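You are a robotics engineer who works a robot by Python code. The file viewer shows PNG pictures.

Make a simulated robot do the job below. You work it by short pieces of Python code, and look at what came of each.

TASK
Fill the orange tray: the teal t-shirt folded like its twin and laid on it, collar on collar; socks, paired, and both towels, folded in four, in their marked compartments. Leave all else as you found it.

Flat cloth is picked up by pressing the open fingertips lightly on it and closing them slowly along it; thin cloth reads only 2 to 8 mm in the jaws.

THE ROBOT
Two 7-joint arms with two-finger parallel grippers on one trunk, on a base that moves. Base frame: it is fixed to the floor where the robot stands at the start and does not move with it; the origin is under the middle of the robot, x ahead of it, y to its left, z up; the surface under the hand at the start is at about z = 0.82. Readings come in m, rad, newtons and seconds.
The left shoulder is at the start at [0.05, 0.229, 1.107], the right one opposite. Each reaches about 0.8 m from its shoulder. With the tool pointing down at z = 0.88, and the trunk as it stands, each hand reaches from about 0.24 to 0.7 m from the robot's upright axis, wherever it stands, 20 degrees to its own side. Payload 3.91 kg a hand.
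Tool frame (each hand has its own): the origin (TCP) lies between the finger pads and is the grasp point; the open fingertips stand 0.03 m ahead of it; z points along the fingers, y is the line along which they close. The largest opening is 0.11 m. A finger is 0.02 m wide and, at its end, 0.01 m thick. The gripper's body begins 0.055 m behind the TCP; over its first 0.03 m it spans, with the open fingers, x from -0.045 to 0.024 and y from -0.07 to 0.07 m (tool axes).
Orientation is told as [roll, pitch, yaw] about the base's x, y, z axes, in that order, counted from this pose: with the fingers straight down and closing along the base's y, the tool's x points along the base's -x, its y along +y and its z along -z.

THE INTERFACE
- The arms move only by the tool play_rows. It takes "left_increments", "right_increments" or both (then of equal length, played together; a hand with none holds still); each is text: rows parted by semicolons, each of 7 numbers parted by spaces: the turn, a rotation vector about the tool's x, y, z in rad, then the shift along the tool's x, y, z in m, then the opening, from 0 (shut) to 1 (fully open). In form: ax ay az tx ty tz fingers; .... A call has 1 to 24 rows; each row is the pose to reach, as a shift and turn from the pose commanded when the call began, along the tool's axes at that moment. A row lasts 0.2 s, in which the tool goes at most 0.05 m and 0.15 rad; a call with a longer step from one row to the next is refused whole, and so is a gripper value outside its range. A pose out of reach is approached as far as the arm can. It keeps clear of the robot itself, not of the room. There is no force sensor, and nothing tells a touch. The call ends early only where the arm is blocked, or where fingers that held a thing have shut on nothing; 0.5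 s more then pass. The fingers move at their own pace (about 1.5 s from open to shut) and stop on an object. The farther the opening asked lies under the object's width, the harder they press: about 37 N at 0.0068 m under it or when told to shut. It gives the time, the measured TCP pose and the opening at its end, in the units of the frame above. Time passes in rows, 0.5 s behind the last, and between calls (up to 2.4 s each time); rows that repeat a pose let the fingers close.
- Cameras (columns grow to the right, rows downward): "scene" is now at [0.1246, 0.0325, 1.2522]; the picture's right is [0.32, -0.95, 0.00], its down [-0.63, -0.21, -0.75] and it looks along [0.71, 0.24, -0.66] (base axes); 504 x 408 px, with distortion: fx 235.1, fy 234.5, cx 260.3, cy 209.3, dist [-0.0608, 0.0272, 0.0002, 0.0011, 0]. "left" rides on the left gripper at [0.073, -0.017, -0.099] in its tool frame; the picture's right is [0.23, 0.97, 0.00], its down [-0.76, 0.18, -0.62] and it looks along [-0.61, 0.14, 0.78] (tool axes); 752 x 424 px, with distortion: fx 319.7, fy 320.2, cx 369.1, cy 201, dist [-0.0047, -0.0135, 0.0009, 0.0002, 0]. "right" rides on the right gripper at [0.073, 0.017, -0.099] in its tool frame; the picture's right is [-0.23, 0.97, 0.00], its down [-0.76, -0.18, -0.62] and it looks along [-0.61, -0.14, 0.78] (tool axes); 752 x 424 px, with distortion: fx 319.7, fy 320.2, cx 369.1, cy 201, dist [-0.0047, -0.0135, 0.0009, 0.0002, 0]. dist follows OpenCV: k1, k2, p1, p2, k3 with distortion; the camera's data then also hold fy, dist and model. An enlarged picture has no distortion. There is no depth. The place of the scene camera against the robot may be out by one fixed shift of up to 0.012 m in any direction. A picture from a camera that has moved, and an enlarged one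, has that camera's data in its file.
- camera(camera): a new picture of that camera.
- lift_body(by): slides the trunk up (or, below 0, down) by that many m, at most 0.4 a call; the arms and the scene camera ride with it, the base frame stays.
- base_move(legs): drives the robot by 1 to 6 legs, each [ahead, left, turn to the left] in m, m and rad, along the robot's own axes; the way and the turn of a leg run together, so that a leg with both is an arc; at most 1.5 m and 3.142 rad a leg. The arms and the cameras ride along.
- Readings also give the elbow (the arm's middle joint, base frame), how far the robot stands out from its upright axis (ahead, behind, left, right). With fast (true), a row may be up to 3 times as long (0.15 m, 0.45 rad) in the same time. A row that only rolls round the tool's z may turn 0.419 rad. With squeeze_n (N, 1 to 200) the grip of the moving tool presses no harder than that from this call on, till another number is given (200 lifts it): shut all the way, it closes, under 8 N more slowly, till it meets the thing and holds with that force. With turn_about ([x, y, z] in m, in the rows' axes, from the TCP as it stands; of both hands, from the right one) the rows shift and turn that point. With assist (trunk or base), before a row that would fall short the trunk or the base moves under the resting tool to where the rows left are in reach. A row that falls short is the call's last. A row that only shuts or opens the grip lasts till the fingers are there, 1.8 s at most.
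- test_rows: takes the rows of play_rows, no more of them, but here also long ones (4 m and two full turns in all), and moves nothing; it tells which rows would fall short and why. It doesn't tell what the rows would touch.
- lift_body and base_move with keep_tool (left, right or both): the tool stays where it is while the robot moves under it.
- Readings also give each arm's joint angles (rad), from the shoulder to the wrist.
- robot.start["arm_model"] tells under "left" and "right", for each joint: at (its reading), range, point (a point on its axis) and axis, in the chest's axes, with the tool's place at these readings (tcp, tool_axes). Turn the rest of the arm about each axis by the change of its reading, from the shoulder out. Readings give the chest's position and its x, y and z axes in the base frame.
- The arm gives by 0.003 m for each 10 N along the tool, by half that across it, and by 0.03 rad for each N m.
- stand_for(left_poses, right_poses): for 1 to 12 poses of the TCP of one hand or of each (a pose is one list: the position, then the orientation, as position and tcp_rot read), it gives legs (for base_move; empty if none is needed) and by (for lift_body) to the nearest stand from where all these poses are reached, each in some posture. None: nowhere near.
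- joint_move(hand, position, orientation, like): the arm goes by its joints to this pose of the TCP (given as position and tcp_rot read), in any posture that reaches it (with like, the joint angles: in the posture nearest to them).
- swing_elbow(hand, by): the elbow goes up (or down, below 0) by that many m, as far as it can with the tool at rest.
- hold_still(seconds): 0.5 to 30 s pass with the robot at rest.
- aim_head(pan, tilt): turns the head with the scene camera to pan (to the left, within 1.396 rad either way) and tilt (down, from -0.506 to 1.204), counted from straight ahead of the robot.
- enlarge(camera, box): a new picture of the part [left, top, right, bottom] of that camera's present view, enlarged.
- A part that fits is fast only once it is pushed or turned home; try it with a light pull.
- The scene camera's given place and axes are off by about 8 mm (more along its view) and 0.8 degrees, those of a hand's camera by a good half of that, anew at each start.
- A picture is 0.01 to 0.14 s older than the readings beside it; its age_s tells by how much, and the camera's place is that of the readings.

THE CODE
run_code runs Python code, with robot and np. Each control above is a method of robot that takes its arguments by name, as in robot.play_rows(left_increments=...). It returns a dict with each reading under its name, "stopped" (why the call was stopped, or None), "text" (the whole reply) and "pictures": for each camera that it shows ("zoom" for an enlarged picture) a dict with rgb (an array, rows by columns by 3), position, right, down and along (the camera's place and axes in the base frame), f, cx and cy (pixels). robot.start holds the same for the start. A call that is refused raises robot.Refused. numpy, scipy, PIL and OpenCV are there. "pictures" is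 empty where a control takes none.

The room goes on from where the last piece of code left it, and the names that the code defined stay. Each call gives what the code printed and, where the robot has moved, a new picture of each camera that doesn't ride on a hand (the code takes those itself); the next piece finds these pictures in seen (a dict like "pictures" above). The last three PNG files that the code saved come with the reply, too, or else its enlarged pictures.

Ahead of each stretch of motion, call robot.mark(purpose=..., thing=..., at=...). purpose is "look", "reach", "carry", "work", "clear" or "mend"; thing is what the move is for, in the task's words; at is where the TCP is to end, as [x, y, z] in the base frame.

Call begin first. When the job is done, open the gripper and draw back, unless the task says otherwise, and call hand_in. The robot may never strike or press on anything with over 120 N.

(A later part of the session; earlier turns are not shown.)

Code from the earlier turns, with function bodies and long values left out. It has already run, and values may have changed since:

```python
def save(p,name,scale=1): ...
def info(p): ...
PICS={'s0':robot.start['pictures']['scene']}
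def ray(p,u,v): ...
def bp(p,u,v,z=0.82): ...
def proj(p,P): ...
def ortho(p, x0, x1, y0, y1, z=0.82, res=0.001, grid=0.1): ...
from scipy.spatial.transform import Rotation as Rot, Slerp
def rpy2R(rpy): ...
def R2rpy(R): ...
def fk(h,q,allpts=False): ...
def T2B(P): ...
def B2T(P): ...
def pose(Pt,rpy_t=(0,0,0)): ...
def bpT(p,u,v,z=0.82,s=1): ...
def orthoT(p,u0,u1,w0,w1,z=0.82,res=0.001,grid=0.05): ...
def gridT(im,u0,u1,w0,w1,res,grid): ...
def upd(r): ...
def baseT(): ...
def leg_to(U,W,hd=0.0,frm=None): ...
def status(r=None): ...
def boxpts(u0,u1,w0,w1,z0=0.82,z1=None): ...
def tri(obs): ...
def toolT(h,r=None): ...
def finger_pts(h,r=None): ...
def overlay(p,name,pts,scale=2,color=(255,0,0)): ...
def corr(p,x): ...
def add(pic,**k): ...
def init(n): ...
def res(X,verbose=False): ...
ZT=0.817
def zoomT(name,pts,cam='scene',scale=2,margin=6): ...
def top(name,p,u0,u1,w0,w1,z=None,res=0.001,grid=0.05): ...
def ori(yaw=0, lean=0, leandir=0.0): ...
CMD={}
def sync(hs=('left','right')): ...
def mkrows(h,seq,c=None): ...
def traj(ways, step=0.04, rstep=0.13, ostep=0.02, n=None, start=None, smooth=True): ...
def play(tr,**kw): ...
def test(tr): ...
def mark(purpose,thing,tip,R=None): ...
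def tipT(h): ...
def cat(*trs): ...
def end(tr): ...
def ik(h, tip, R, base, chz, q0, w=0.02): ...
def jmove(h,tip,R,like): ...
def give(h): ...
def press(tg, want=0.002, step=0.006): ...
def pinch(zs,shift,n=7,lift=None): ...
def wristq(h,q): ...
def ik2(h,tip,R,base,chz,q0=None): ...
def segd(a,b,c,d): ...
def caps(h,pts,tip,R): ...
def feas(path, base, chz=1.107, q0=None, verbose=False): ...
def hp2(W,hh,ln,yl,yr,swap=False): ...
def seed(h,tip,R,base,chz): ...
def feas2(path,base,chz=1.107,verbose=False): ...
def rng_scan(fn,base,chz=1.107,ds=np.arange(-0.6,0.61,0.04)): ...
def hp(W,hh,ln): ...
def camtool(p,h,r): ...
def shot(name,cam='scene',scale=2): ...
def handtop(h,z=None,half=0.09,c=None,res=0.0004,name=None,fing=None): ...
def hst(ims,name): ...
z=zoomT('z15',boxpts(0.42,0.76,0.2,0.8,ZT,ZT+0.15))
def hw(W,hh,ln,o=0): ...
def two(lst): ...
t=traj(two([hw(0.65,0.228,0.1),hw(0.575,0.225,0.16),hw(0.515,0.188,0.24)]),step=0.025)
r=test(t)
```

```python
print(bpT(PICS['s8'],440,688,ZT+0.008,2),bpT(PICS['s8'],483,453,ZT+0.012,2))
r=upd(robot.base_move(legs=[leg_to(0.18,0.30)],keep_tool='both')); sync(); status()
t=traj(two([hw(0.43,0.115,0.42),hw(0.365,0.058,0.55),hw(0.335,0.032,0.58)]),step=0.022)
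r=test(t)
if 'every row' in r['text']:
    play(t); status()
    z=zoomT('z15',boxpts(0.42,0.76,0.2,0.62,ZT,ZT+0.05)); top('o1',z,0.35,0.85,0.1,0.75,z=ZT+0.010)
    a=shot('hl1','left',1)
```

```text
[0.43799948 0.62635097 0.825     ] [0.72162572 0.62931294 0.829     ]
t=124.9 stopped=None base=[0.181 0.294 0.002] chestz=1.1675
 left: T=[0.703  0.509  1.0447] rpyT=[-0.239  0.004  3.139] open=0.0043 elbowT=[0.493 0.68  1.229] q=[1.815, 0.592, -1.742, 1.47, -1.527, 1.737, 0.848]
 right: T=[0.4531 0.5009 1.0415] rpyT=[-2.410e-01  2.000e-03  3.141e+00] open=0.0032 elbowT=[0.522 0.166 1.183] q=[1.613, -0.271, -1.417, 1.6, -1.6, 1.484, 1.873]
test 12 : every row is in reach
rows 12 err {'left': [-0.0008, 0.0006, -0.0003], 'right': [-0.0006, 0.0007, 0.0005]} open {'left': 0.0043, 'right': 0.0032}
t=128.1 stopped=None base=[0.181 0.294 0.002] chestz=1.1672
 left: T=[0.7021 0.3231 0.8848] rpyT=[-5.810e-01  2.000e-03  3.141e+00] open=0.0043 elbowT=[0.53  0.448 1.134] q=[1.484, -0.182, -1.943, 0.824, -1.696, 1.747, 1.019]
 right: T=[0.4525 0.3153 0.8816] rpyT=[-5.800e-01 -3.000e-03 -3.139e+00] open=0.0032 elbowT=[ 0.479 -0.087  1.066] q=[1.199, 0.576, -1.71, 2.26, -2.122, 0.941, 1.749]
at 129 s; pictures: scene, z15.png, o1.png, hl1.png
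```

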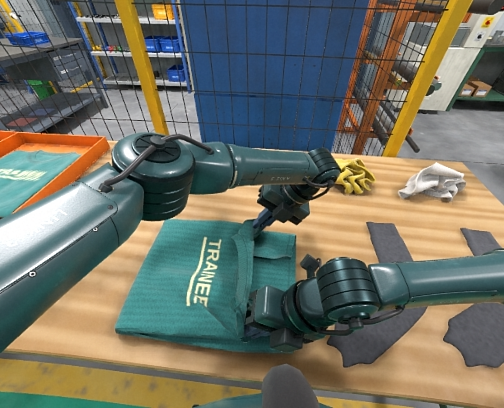

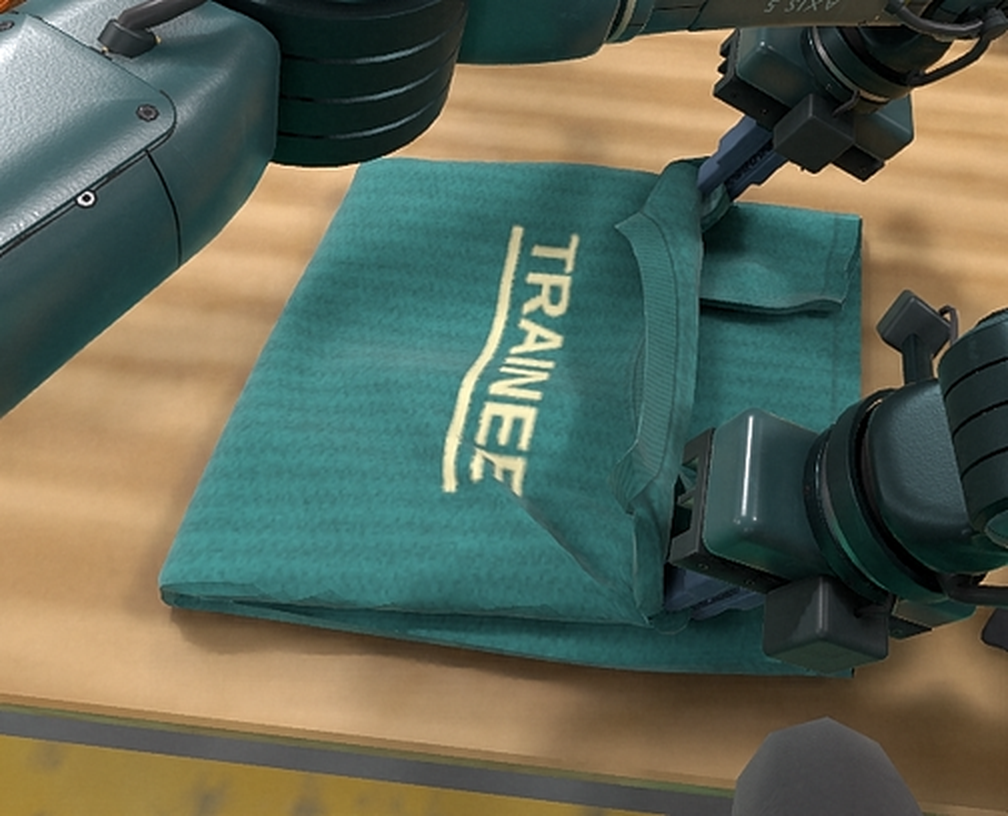

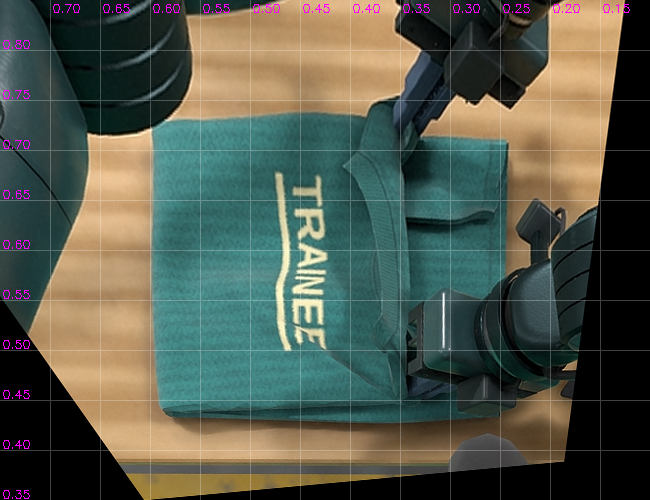

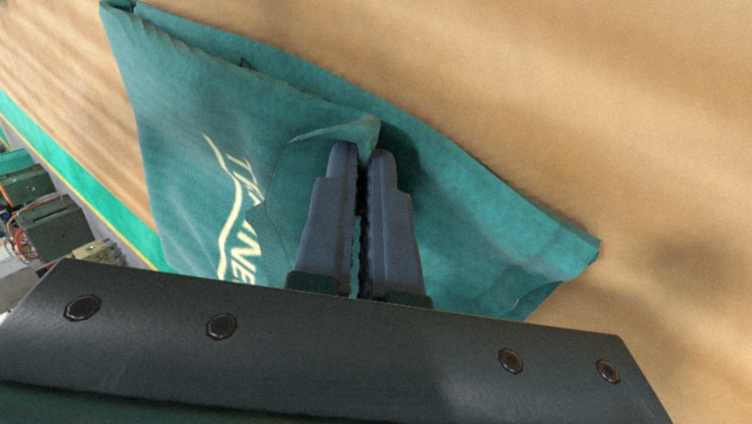

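```python
t=traj(two([hw(0.300,0.026,0.5)]),step=0.012)
t2=traj(two([hw(0.296,0.028,0.45,0.03),hw(0.30,0.06,0.25,0.04),hw(0.36,0.085,0.0,0.04)]),step=[0.012,0.02,0.03],ostep=0.012,start=end(t))
r=test(cat(t,t2))
if 'every row' in r['text']:
    play(t); mark('clear','teal t-shirt (collar end)',t2['left'][-1][0]); play(t2); status()
    z=zoomT('z15',boxpts(0.42,0.76,0.2,0.62,ZT,ZT+0.05)); top('o1',z,0.35,0.85,0.1,0.75,z=ZT+0.015)
    hst([handtop('left',0.835,0.13,[0.62,0.33],0.0006),handtop('right',0.835,0.13,[0.54,0.33],0.0006)],'ht')
```

```text
test 10 : every row is in reach
rows 3 err {'left': [-0.0011, 0.0001, 0.0002], 'right': [-0.0005, 0.0009, -0.0]} open {'left': 0.0043, 'right': 0.0032}
rows 7 err {'left': [-0.0007, 0.0003, 0.0007], 'right': [-0.0004, 0.0009, -0.0003]} open {'left': 0.0403, 'right': 0.0407}
t=132.4 stopped=None base=[0.181 0.294 0.002] chestz=1.1665
 left: T=[0.7023 0.3643 0.9437] rpyT=[ 0.     0.    -3.141] open=0.0403 elbowT=[0.529 0.608 1.162] q=[1.562, 0.342, -1.663, 1.358, -1.559, 1.475, 1.021]
 right: T=[0.4527 0.357  0.9387] rpyT=[ 2.00e-03 -3.00e-03  3.14e+00] open=0.0407 elbowT=[0.539 0.068 1.143] q=[1.499, 0.051, -1.642, 1.976, -1.663, 1.531, 1.925]
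at 133 s; pictures: scene, z15.png, o1.png, ht.png
```

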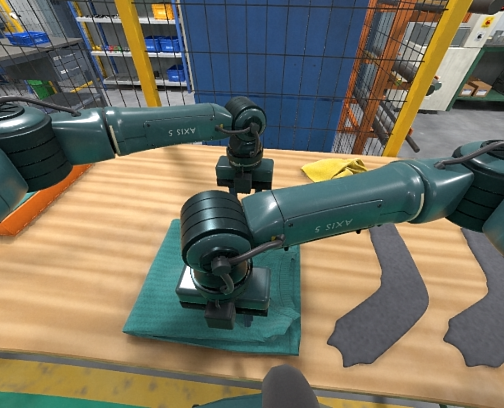

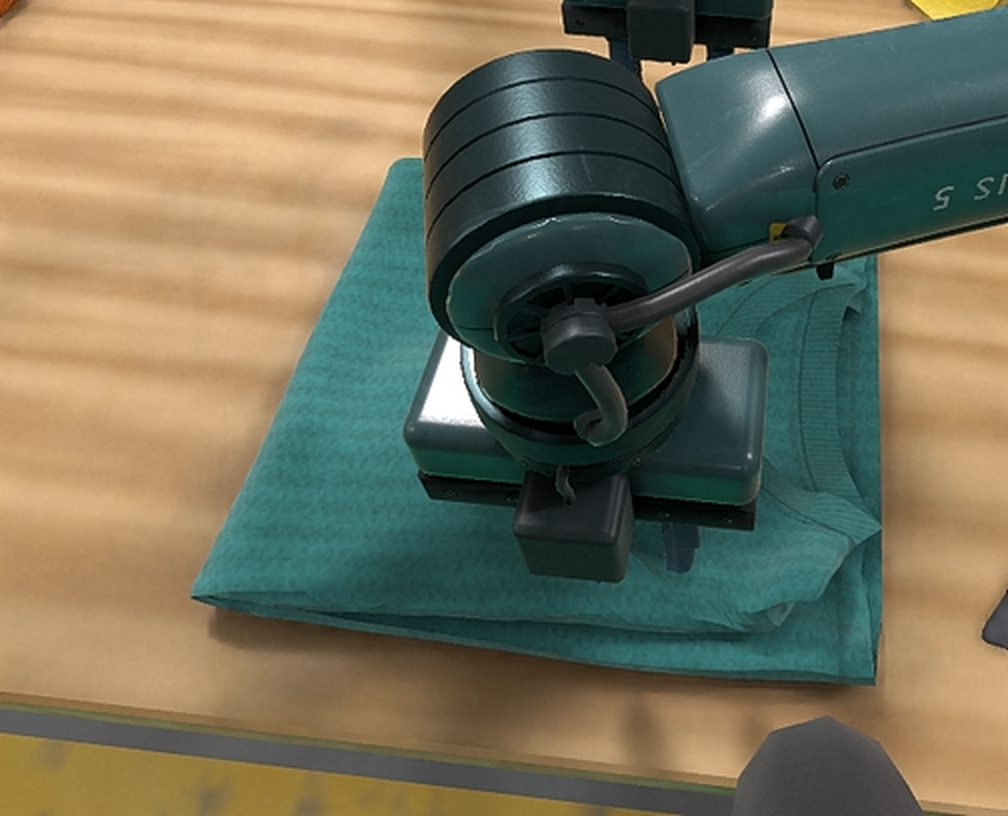

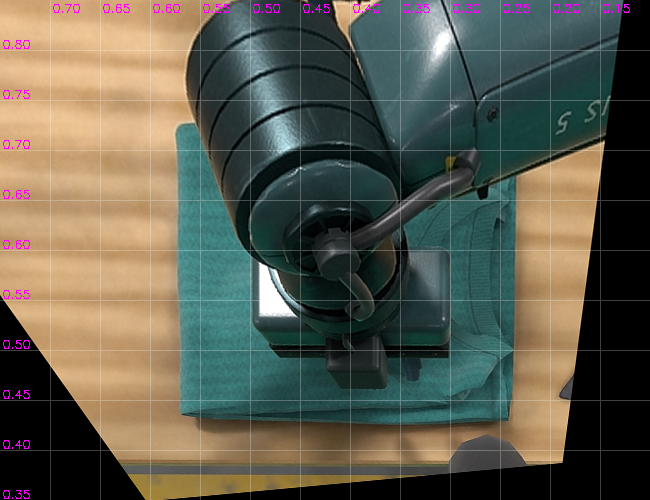

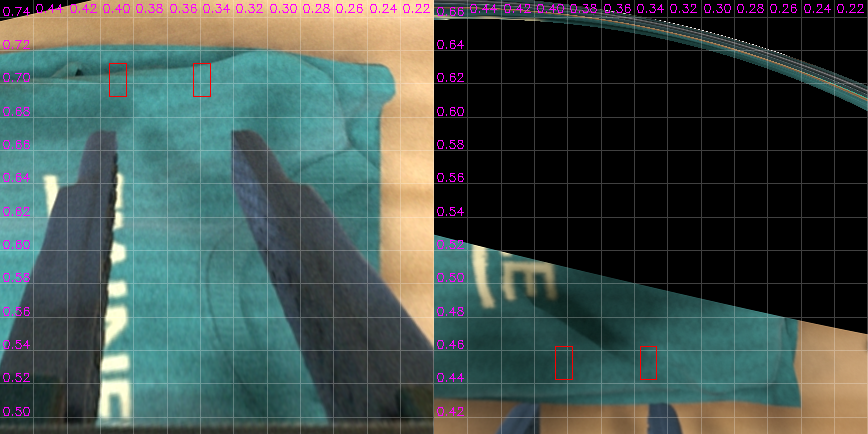

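```python
z=zoomT('z16',boxpts(0.42,0.54,0.22,0.36,ZT,ZT+0.02))
z1=robot.enlarge(camera='left',box=[330,60,640,330])['pictures']['zoom']; save(z1,'zl.png')
b_=shot('hr1','right',1)
```

```text
at 133 s; pictures: z16.png, zl.png, hr1.png
```

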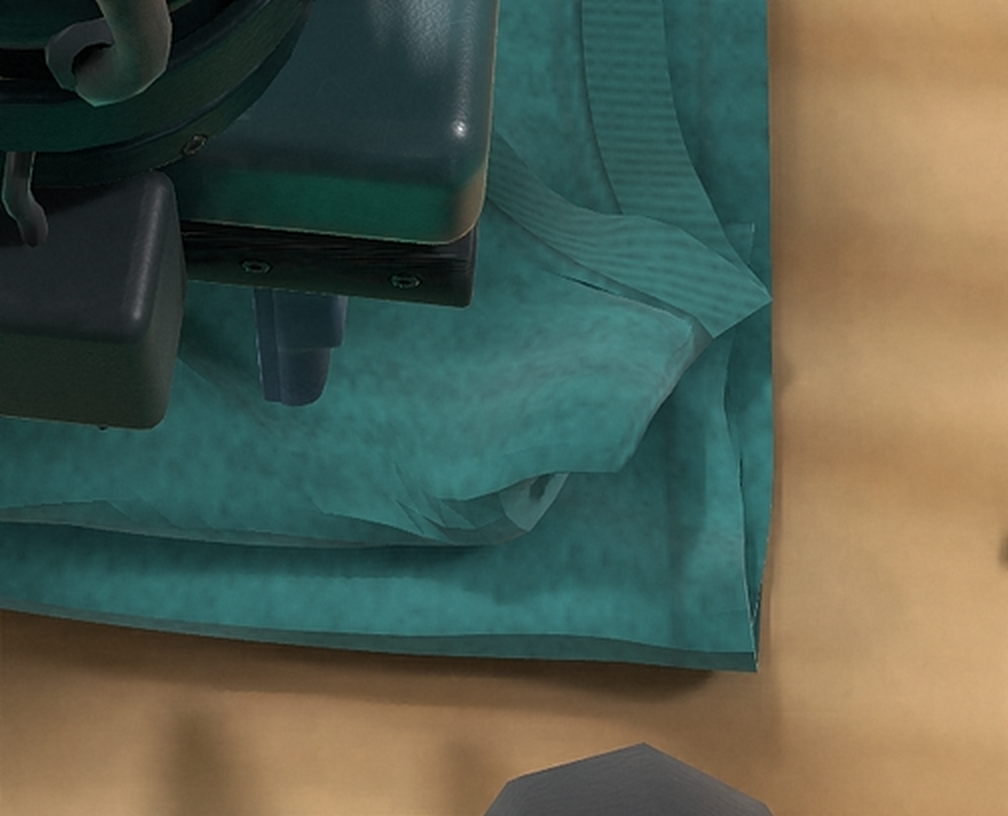

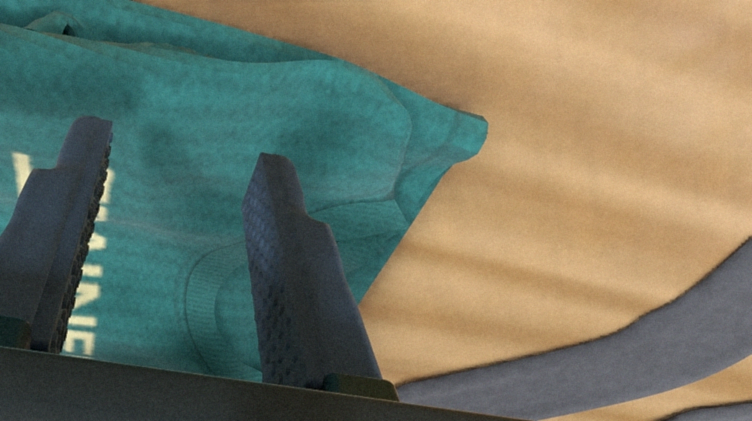

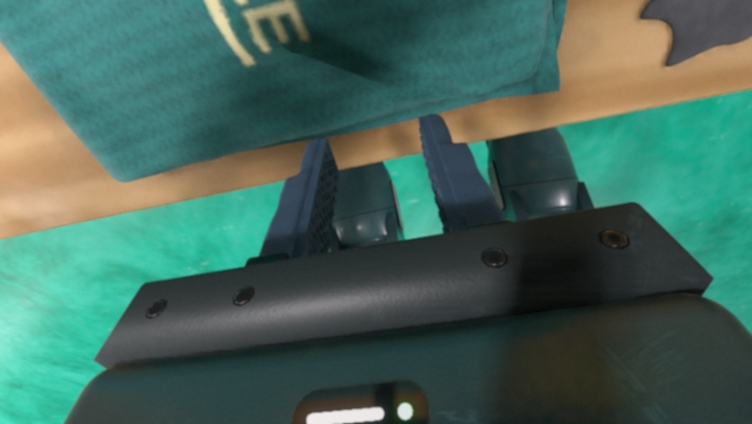

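```python
OP=0.036
gL=np.array([0.686,0.298]); gR=np.array([0.476,0.299])
t=traj({'left':[([*gL,0.865],ori(np.pi),OP),([*gL,0.845],ori(np.pi),OP),([*gL,0.8335],ori(np.pi),OP)],'right':[([*gR,0.862],ori(np.pi),OP),([*gR,0.842],ori(np.pi),OP),([*gR,0.8295],ori(np.pi),OP)]},step=[0.03,0.015,0.007])
mark('reach','teal t-shirt (shoulders, top half)',t['left'][-1][0])
play(t); status()
hst([handtop('left',0.836),handtop('right',0.832)],'ht')
z=zoomT('z16',boxpts(0.42,0.54,0.22,0.36,ZT,ZT+0.02))
```

```text
rows 6 err {'left': [-0.0002, 0.0004, 0.0008], 'right': [-0.0003, -0.0001, 0.0004]} open {'left': 0.0346, 'right': 0.0346}
t=135.1 stopped=None base=[0.181 0.294 0.002] chestz=1.1682
 left: T=[0.6859 0.2983 0.8643] rpyT=[-2.000e-03 -4.000e-03 -3.137e+00] open=0.0346 elbowT=[0.536 0.549 1.12 ] q=[1.424, 0.15, -1.728, 1.227, -1.646, 1.358, 1.103]
 right: T=[0.4756 0.2989 0.8599] rpyT=[-2.00e-03  4.00e-03 -3.14e+00] open=0.0346 elbowT=[0.528 0.008 1.107] q=[1.386, 0.244, -1.812, 2.018, -1.864, 1.396, 1.815]
at 135 s; pictures: scene, ht.png, z16.png
```

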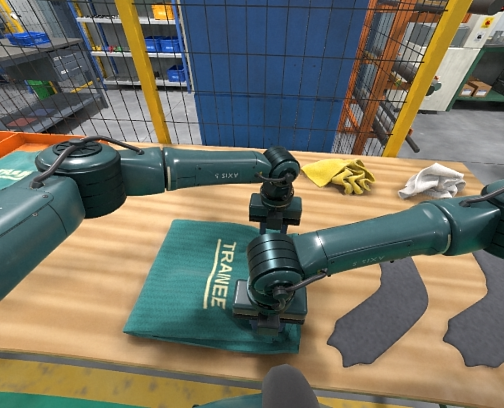

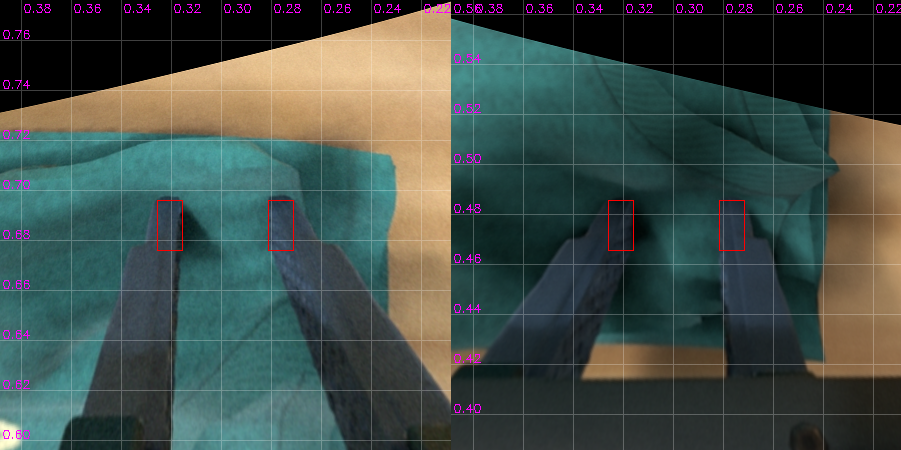

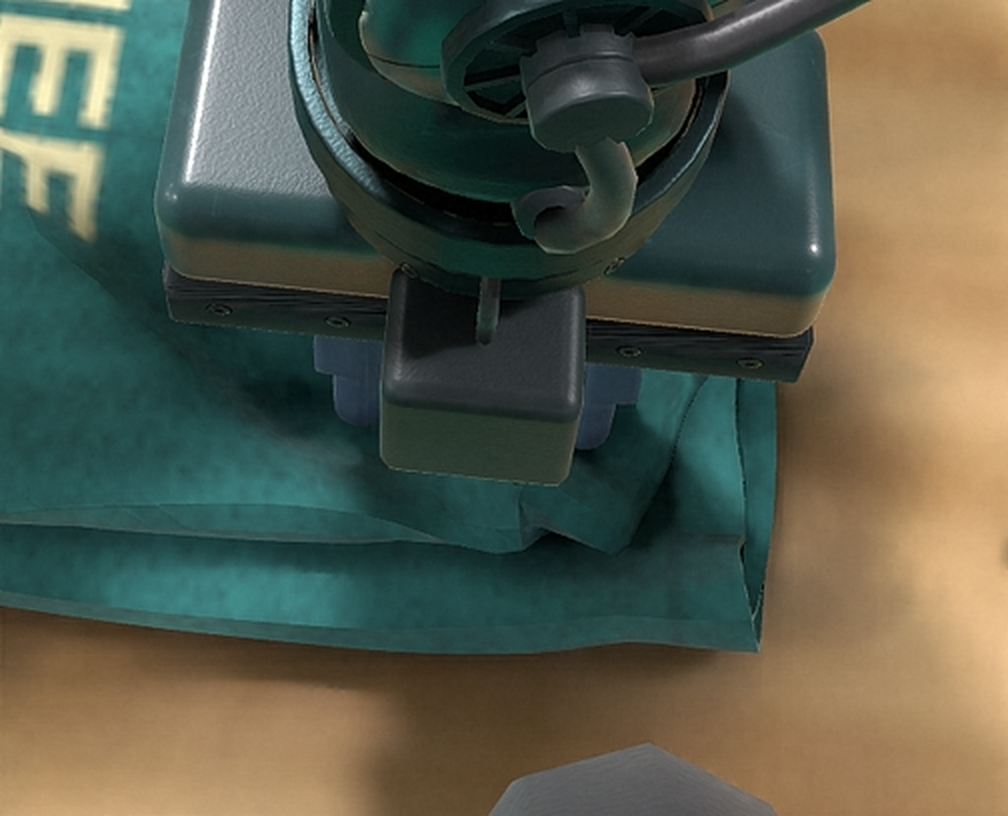

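```python
mark('work','teal t-shirt (draw the top half over the hem)',[*gL,0.87])
pinch({'left':0.8355,'right':0.8308},{'left':[0,0.008],'right':[0,0.008]},n=6,lift={'left':[0,0,0.04],'right':[0,0,0.04]}); status()
z=zoomT('z16',boxpts(0.42,0.72,0.22,0.45,ZT,ZT+0.04))
a=shot('hl1','left',1); b_=shot('hr1','right',1)
```

```text
rows 13 err {'left': [-0.0007, 0.0008, -0.0003], 'right': [0.0001, 0.0006, -0.0004]} open {'left': 0.0018, 'right': 0.0022}
t=138.1 stopped=None base=[0.181 0.294 0.002] chestz=1.1681
 left: T=[0.6853 0.3067 0.9052] rpyT=[-2.000e-03  0.000e+00  3.141e+00] open=0.0018 elbowT=[0.537 0.563 1.141] q=[1.492, 0.197, -1.693, 1.302, -1.609, 1.421, 1.115]
 right: T=[0.4761 0.3075 0.9004] rpyT=[-2.000e-03  0.000e+00 -3.141e+00] open=0.0022 elbowT=[0.532 0.014 1.127] q=[1.447, 0.227, -1.728, 2.037, -1.765, 1.461, 1.826]
at 139 s; pictures: scene, z16.png, hl1.png, hr1.png
```

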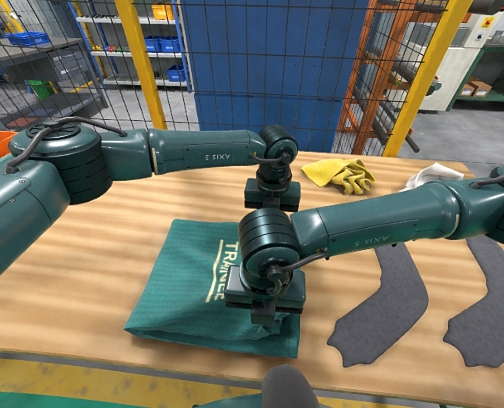

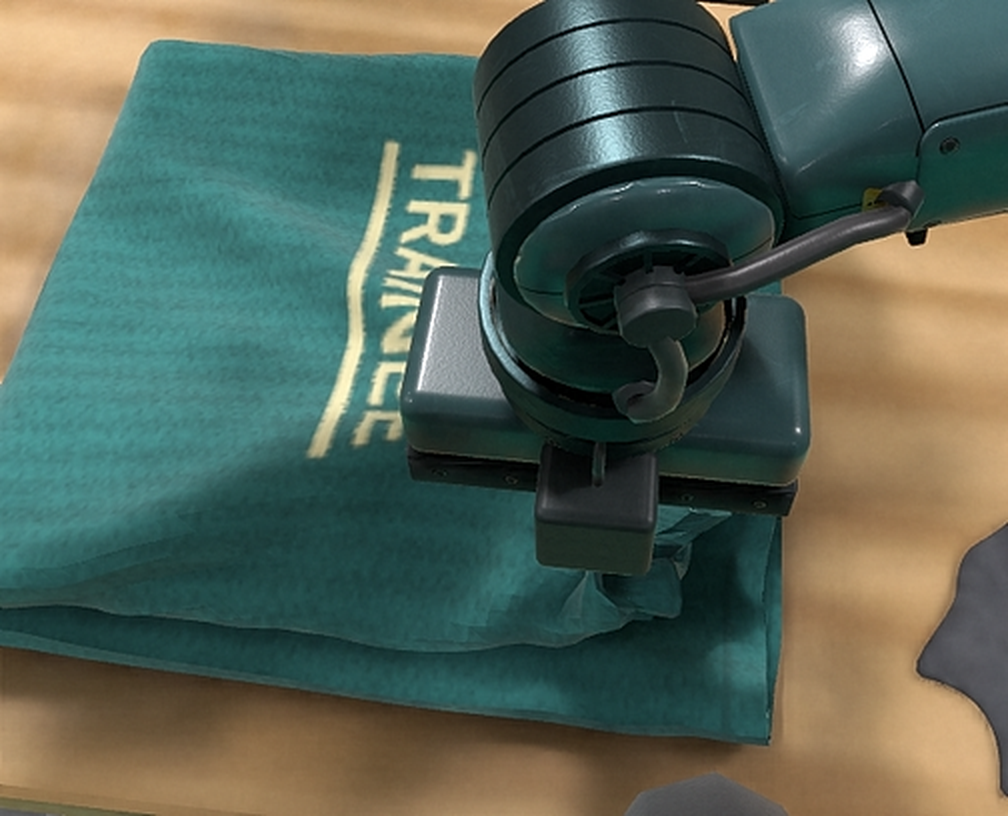

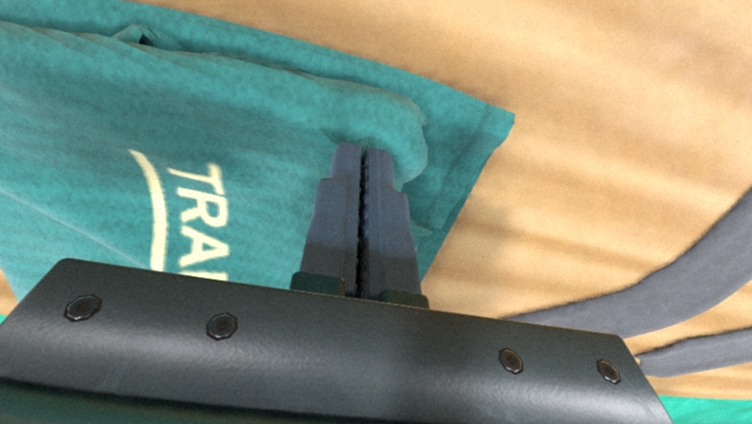

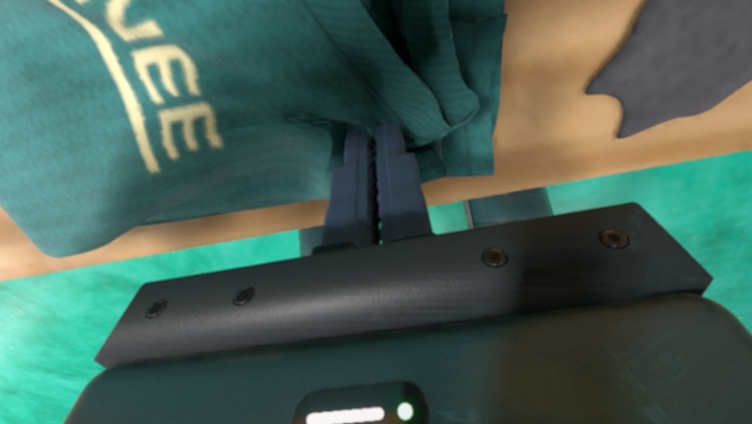

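```python
t=traj({'left':[([0.690,0.272,0.868],ori(np.pi),0),([0.692,0.262,0.846],ori(np.pi),0)],'right':[([0.466,0.272,0.865],ori(np.pi),0),([0.463,0.262,0.842],ori(np.pi),0)]},step=0.012)
mark('work','teal t-shirt (draw the top half over the hem)',t['left'][-1][0])
play(t); status()
z=zoomT('z15',boxpts(0.42,0.76,0.18,0.62,ZT,ZT+0.05)); top('o1',z,0.35,0.85,0.1,0.75,z=ZT+0.012)
hst([handtop('left',0.830),handtop('right',0.826)],'ht')
```

```text
rows 6 err {'left': [-0.0008, 0.0003, 0.0001], 'right': [-0.0006, 0.0008, -0.0003]} open {'left': 0.0018, 'right': 0.0022}
t=140.1 stopped=None base=[0.181 0.294 0.002] chestz=1.1682
 left: T=[0.6913 0.2623 0.8761] rpyT=[-2.000e-03 -2.000e-03  3.139e+00] open=0.0018 elbowT=[0.538 0.514 1.123] q=[1.435, 0.035, -1.709, 1.107, -1.63, 1.384, 1.089]
 right: T=[0.4624 0.2628 0.8717] rpyT=[-2.000e-03  0.000e+00 -3.141e+00] open=0.0022 elbowT=[ 0.52  -0.029  1.112] q=[1.396, 0.368, -1.803, 2.159, -1.873, 1.419, 1.827]
at 140 s; pictures: scene, z15.png, o1.png, ht.png
```

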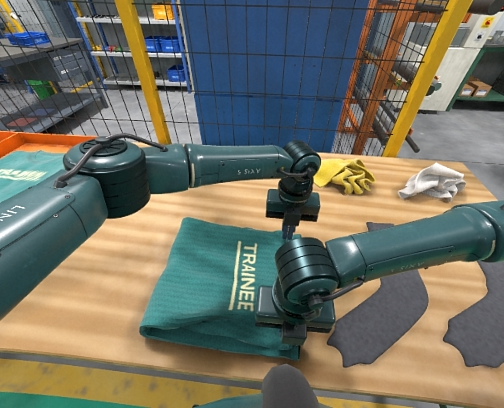

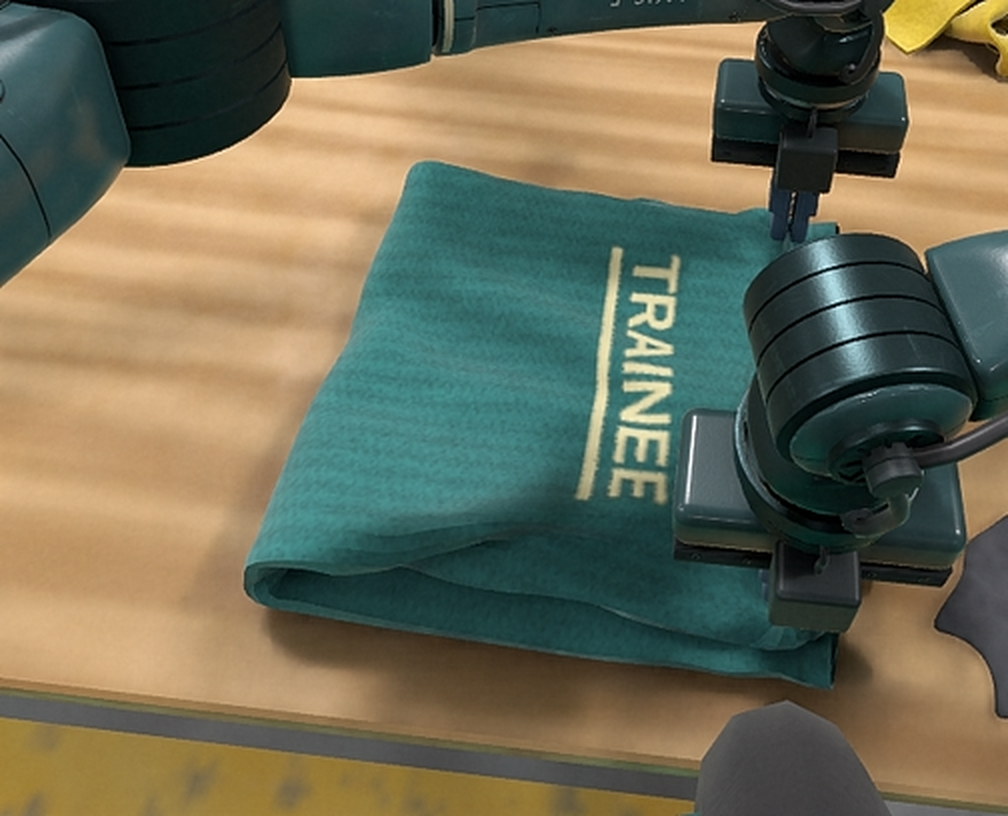

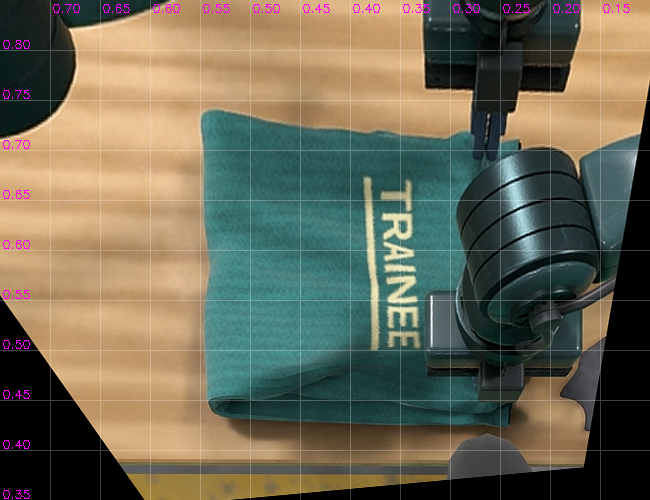

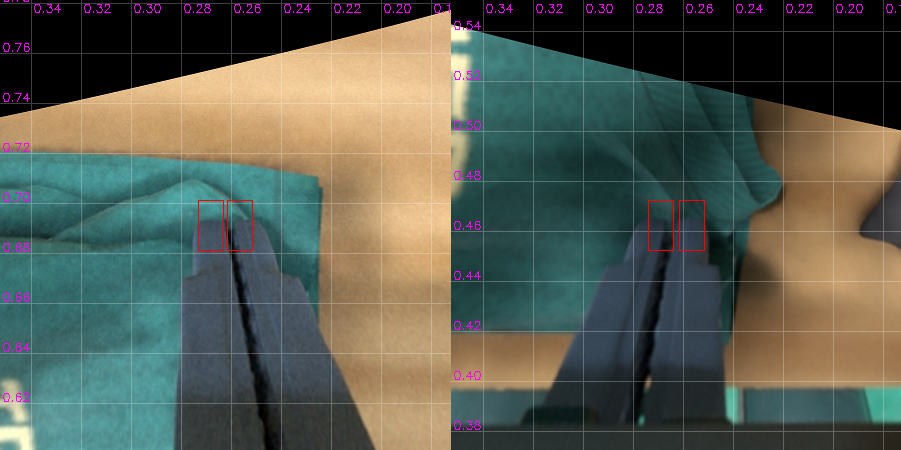

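```python
t=traj({'left':[([0.692,0.262,0.838],ori(np.pi),0),([0.692,0.247,0.8375],ori(np.pi),0.045),([0.688,0.255,0.87],ori(np.pi),0.06),([0.685,0.28,0.89],ori(np.pi),0.065)],
        'right':[([0.463,0.262,0.834],ori(np.pi),0),([0.463,0.247,0.8335],ori(np.pi),0.045),([0.463,0.255,0.866],ori(np.pi),0.06),([0.463,0.28,0.886],ori(np.pi),0.065)]},step=[0.01,0.01,0.02,0.02],ostep=0.009)
mark('clear','teal t-shirt (shoulders)',t['left'][-1][0])
play(t); status()
z=zoomT('z15',boxpts(0.42,0.76,0.18,0.62,ZT,ZT+0.05))
hst([handtop('left',0.832,0.11,[0.65,0.28],0.0005),handtop('right',0.828,0.11,[0.47,0.28],0.0005)],'ht')
a=shot('hl1','left',1)
```

```text
rows 10 err {'left': [-0.0001, 0.0006, 0.0002], 'right': [-0.0009, 0.0006, 0.0002]} open {'left': 0.0648, 'right': 0.0648}
t=142.8 stopped=None base=[0.181 0.294 0.002] chestz=1.1681
 left: T=[0.6848 0.2806 0.9202] rpyT=[-2.000e-03  2.000e-03  3.141e+00] open=0.0648 elbowT=[0.54  0.541 1.147] q=[1.51, 0.124, -1.672, 1.246, -1.595, 1.45, 1.131]
 right: T=[0.462  0.2805 0.9162] rpyT=[-2.000e-03  2.000e-03  3.141e+00] open=0.0648 elbowT=[ 0.528 -0.011  1.138] q=[1.48, 0.311, -1.717, 2.161, -1.742, 1.475, 1.861]
at 143 s; pictures: scene, z15.png, ht.png, hl1.png
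```

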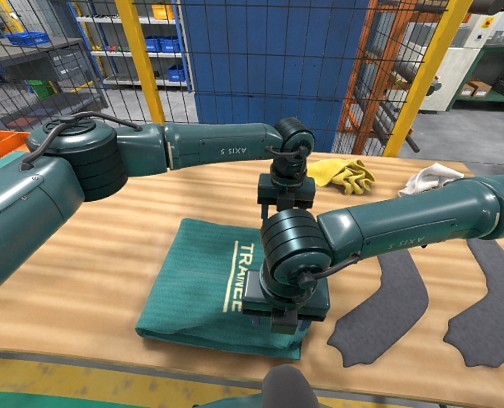

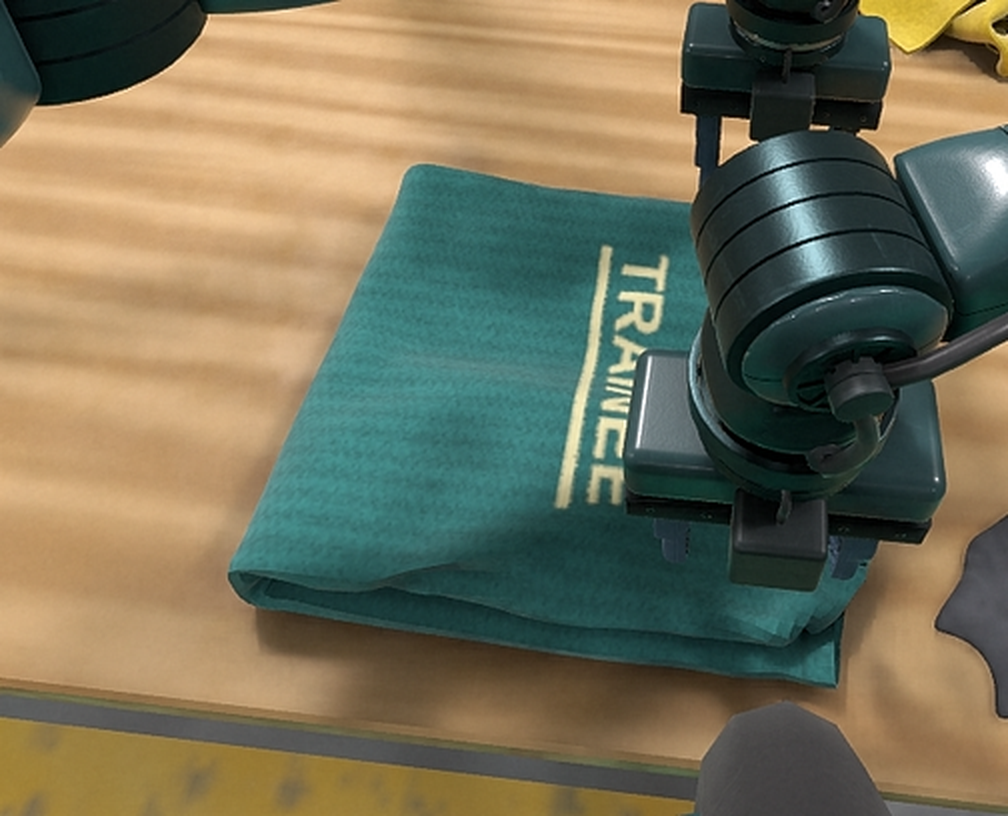

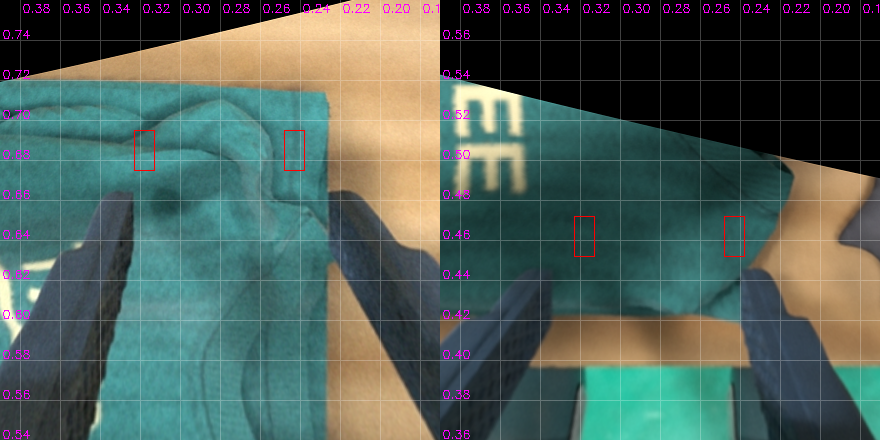

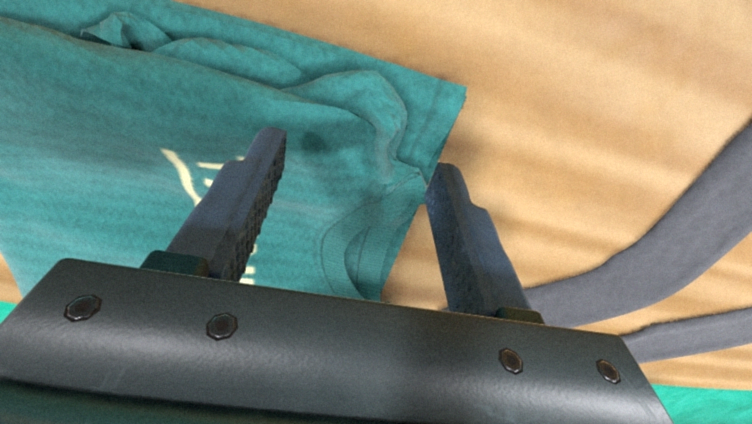

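```python
p=shot('hl1','left',0); top('o1',p,0.48,0.78,0.18,0.60,z=0.833,res=0.0004,grid=0.02)
z1=robot.enlarge(camera='left',box=[60,0,480,237])['pictures']['zoom']; save(z1,'zl.png',1.4)
top('o2',PICS['z15'],0.38,0.8,0.15,0.62,z=ZT+0.016,res=0.0006)
```

```text
at 143 s; pictures: o1.png, zl.png, o2.png
```

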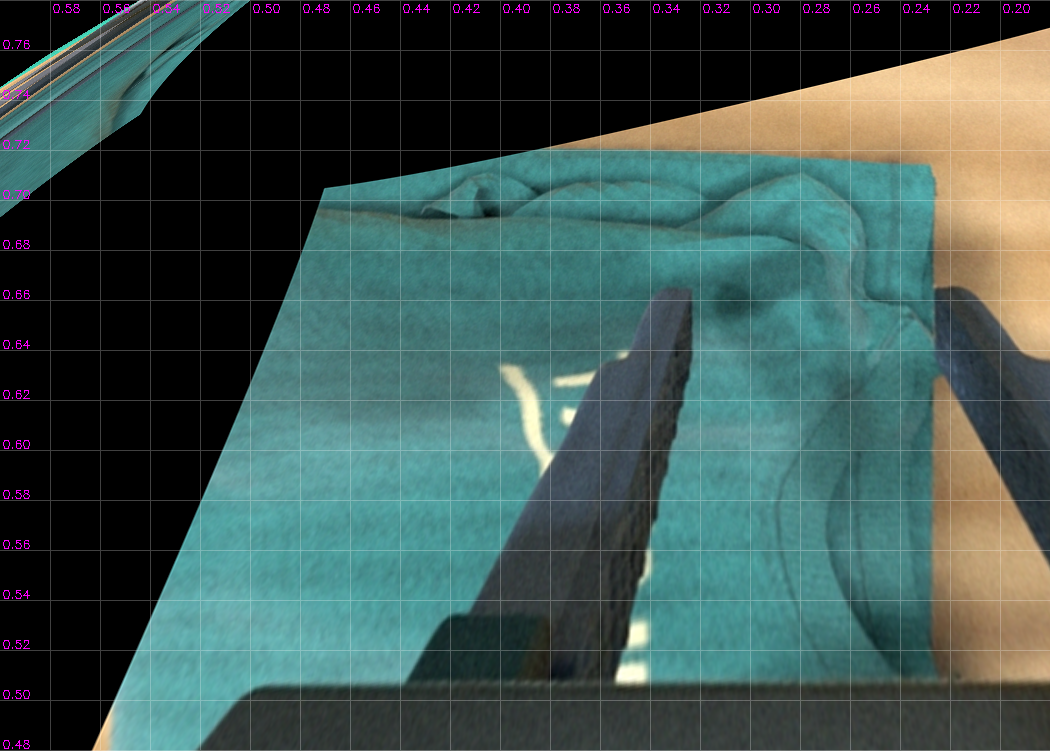

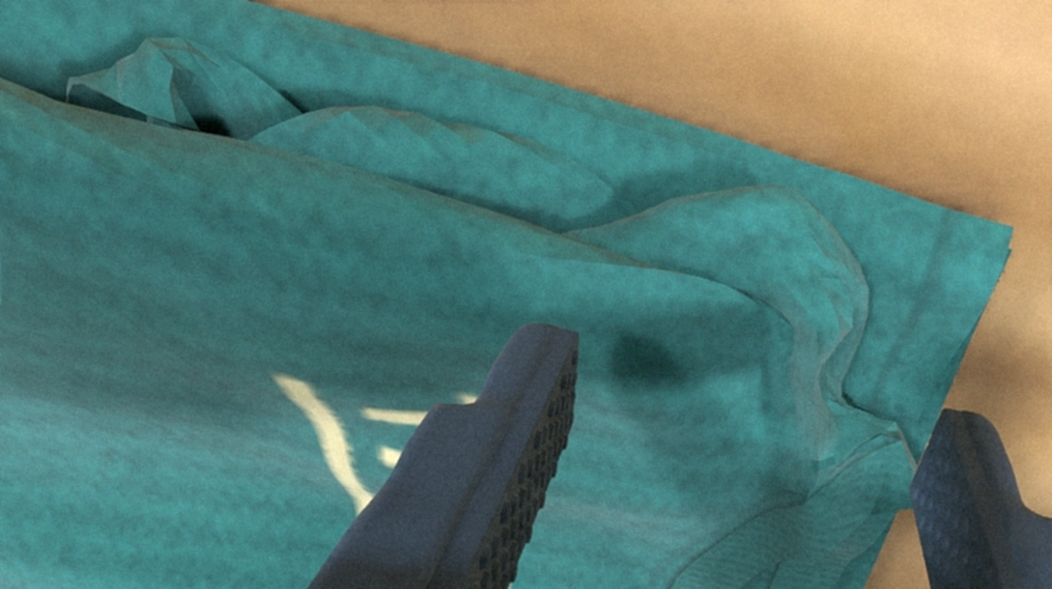

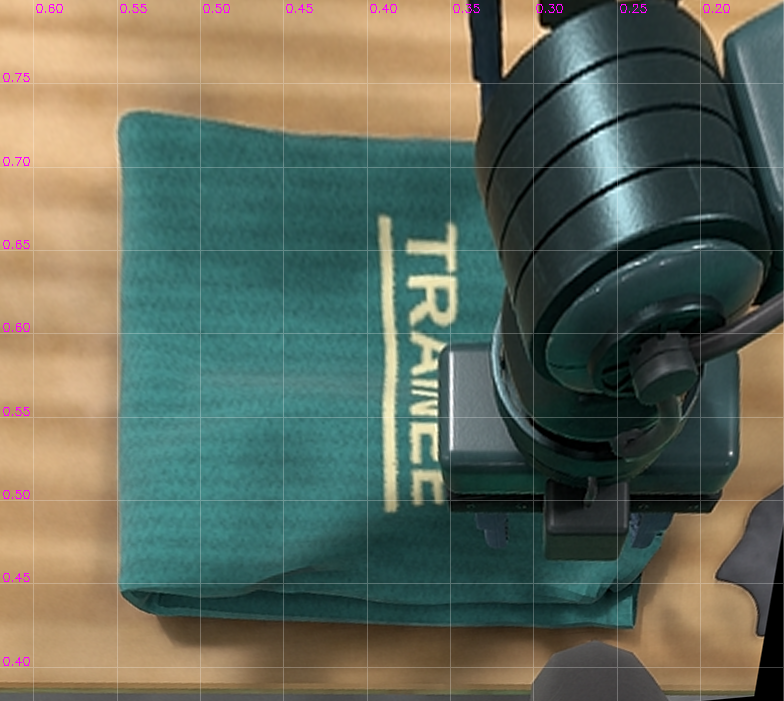

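```python
def rollerr(h):
    P,R=toolT(h); return Rot.from_matrix(R@CMD[h][1].T).as_rotvec().round(4)
gL=np.array([0.676,0.2795]); gR=np.array([0.468,0.285]); oL,oR=0.073,0.062
RLt=ori(np.pi,0.05,np.pi/2); RRt=ori(np.pi)
t=traj({'left':[([*gL,0.848],RLt,oL),([*gL,0.827],RLt,oL)],'right':[([*gR,0.845],RRt,oR),([*gR,0.8245],RRt,oR)]},step=[0.02,0.007])
mark('reach','folded teal t-shirt (collar end, all layers)',t['left'][-1][0])
play(t); status(); print(rollerr('left'),rollerr('right'))
hst([handtop('left',0.828),handtop('right',0.826)],'ht')
```

```text
rows 6 err {'left': [0.0002, -0.0002, 0.0048], 'right': [-0.0006, 0.0008, 0.0026]} open {'left': 0.0716, 'right': 0.0619}
t=144.3 stopped=None base=[0.181 0.294 0.002] chestz=1.1685
 left: T=[0.6761 0.2776 0.8617] rpyT=[-5.800e-02  2.000e-03  3.141e+00] open=0.0716 elbowT=[0.537 0.524 1.119] q=[1.424, 0.068, -1.747, 1.185, -1.665, 1.396, 1.147]
 right: T=[0.4672 0.2856 0.8571] rpyT=[-0.007  0.005  3.141] open=0.0619 elbowT=[ 0.524 -0.005  1.104] q=[1.372, 0.29, -1.82, 2.07, -1.895, 1.396, 1.829]
[ 0.008  -0.002  -0.0004] [ 0.007  -0.005  -0.0004]
at 144 s; pictures: scene, ht.png
```

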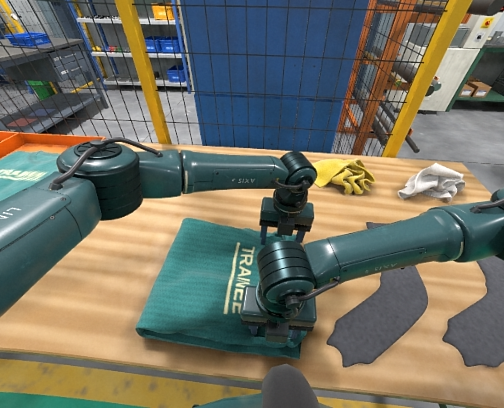

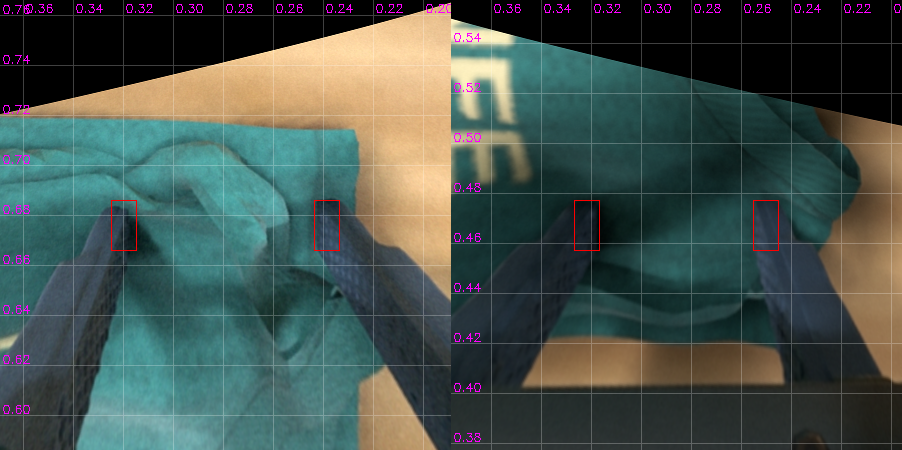

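```python
N=10; L=[];Rr=[]
L.append((np.array([*gL,0.827]),ori(np.pi,0.06,np.pi/2),oL)); Rr.append((np.array([*gR,0.823]),ori(np.pi,0.02,np.pi/2),oR))
for i in range(1,N+3):
    f=min(1,i/N); f2=min(1,max(0,(i-0.5)/N))
    L.append((np.array([gL[0],gL[1]+0.030*f2,0.827]),ori(np.pi,0.06+0.07*f2**2,np.pi/2),oL*(1-f)))
    Rr.append((np.array([gR[0],gR[1]+0.025*f2,0.823]),ori(np.pi,0.02+0.02*f2,np.pi/2),oR*(1-f)))
t={'left':L,'right':Rr}; E=end(t)
t2=traj({'left':[(E['left'][0]+[0,0.005,0.06],ori(np.pi),0)],'right':[(E['right'][0]+[0,0.005,0.06],ori(np.pi),0)]},step=0.015,start=E)
mark('carry','folded teal t-shirt',t2['left'][-1][0])
play(cat(t,t2)); status()
z=zoomT('z16',boxpts(0.42,0.72,0.22,0.55,ZT,ZT+0.06))
a=shot('hl1','left',1); b_=shot('hr1','right',1)
```

```text
rows 18 err {'left': [-0.0007, 0.0005, -0.0001], 'right': [-0.0003, 0.0004, 0.0003]} open {'left': 0.0104, 'right': 0.009}
t=148.4 stopped=None base=[0.181 0.294 0.002] chestz=1.1666
 left: T=[0.6755 0.315  0.9169] rpyT=[ 0.    -0.004 -3.14 ] open=0.0104 elbowT=[0.536 0.577 1.151] q=[1.529, 0.241, -1.702, 1.382, -1.583, 1.426, 1.148]
 right: T=[0.4678 0.3154 0.9133] rpyT=[ 0.000e+00 -2.000e-03 -3.139e+00] open=0.009 elbowT=[0.534 0.023 1.132] q=[1.468, 0.197, -1.702, 2.047, -1.73, 1.484, 1.857]
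at 149 s; pictures: scene, z16.png, hl1.png, hr1.png
```

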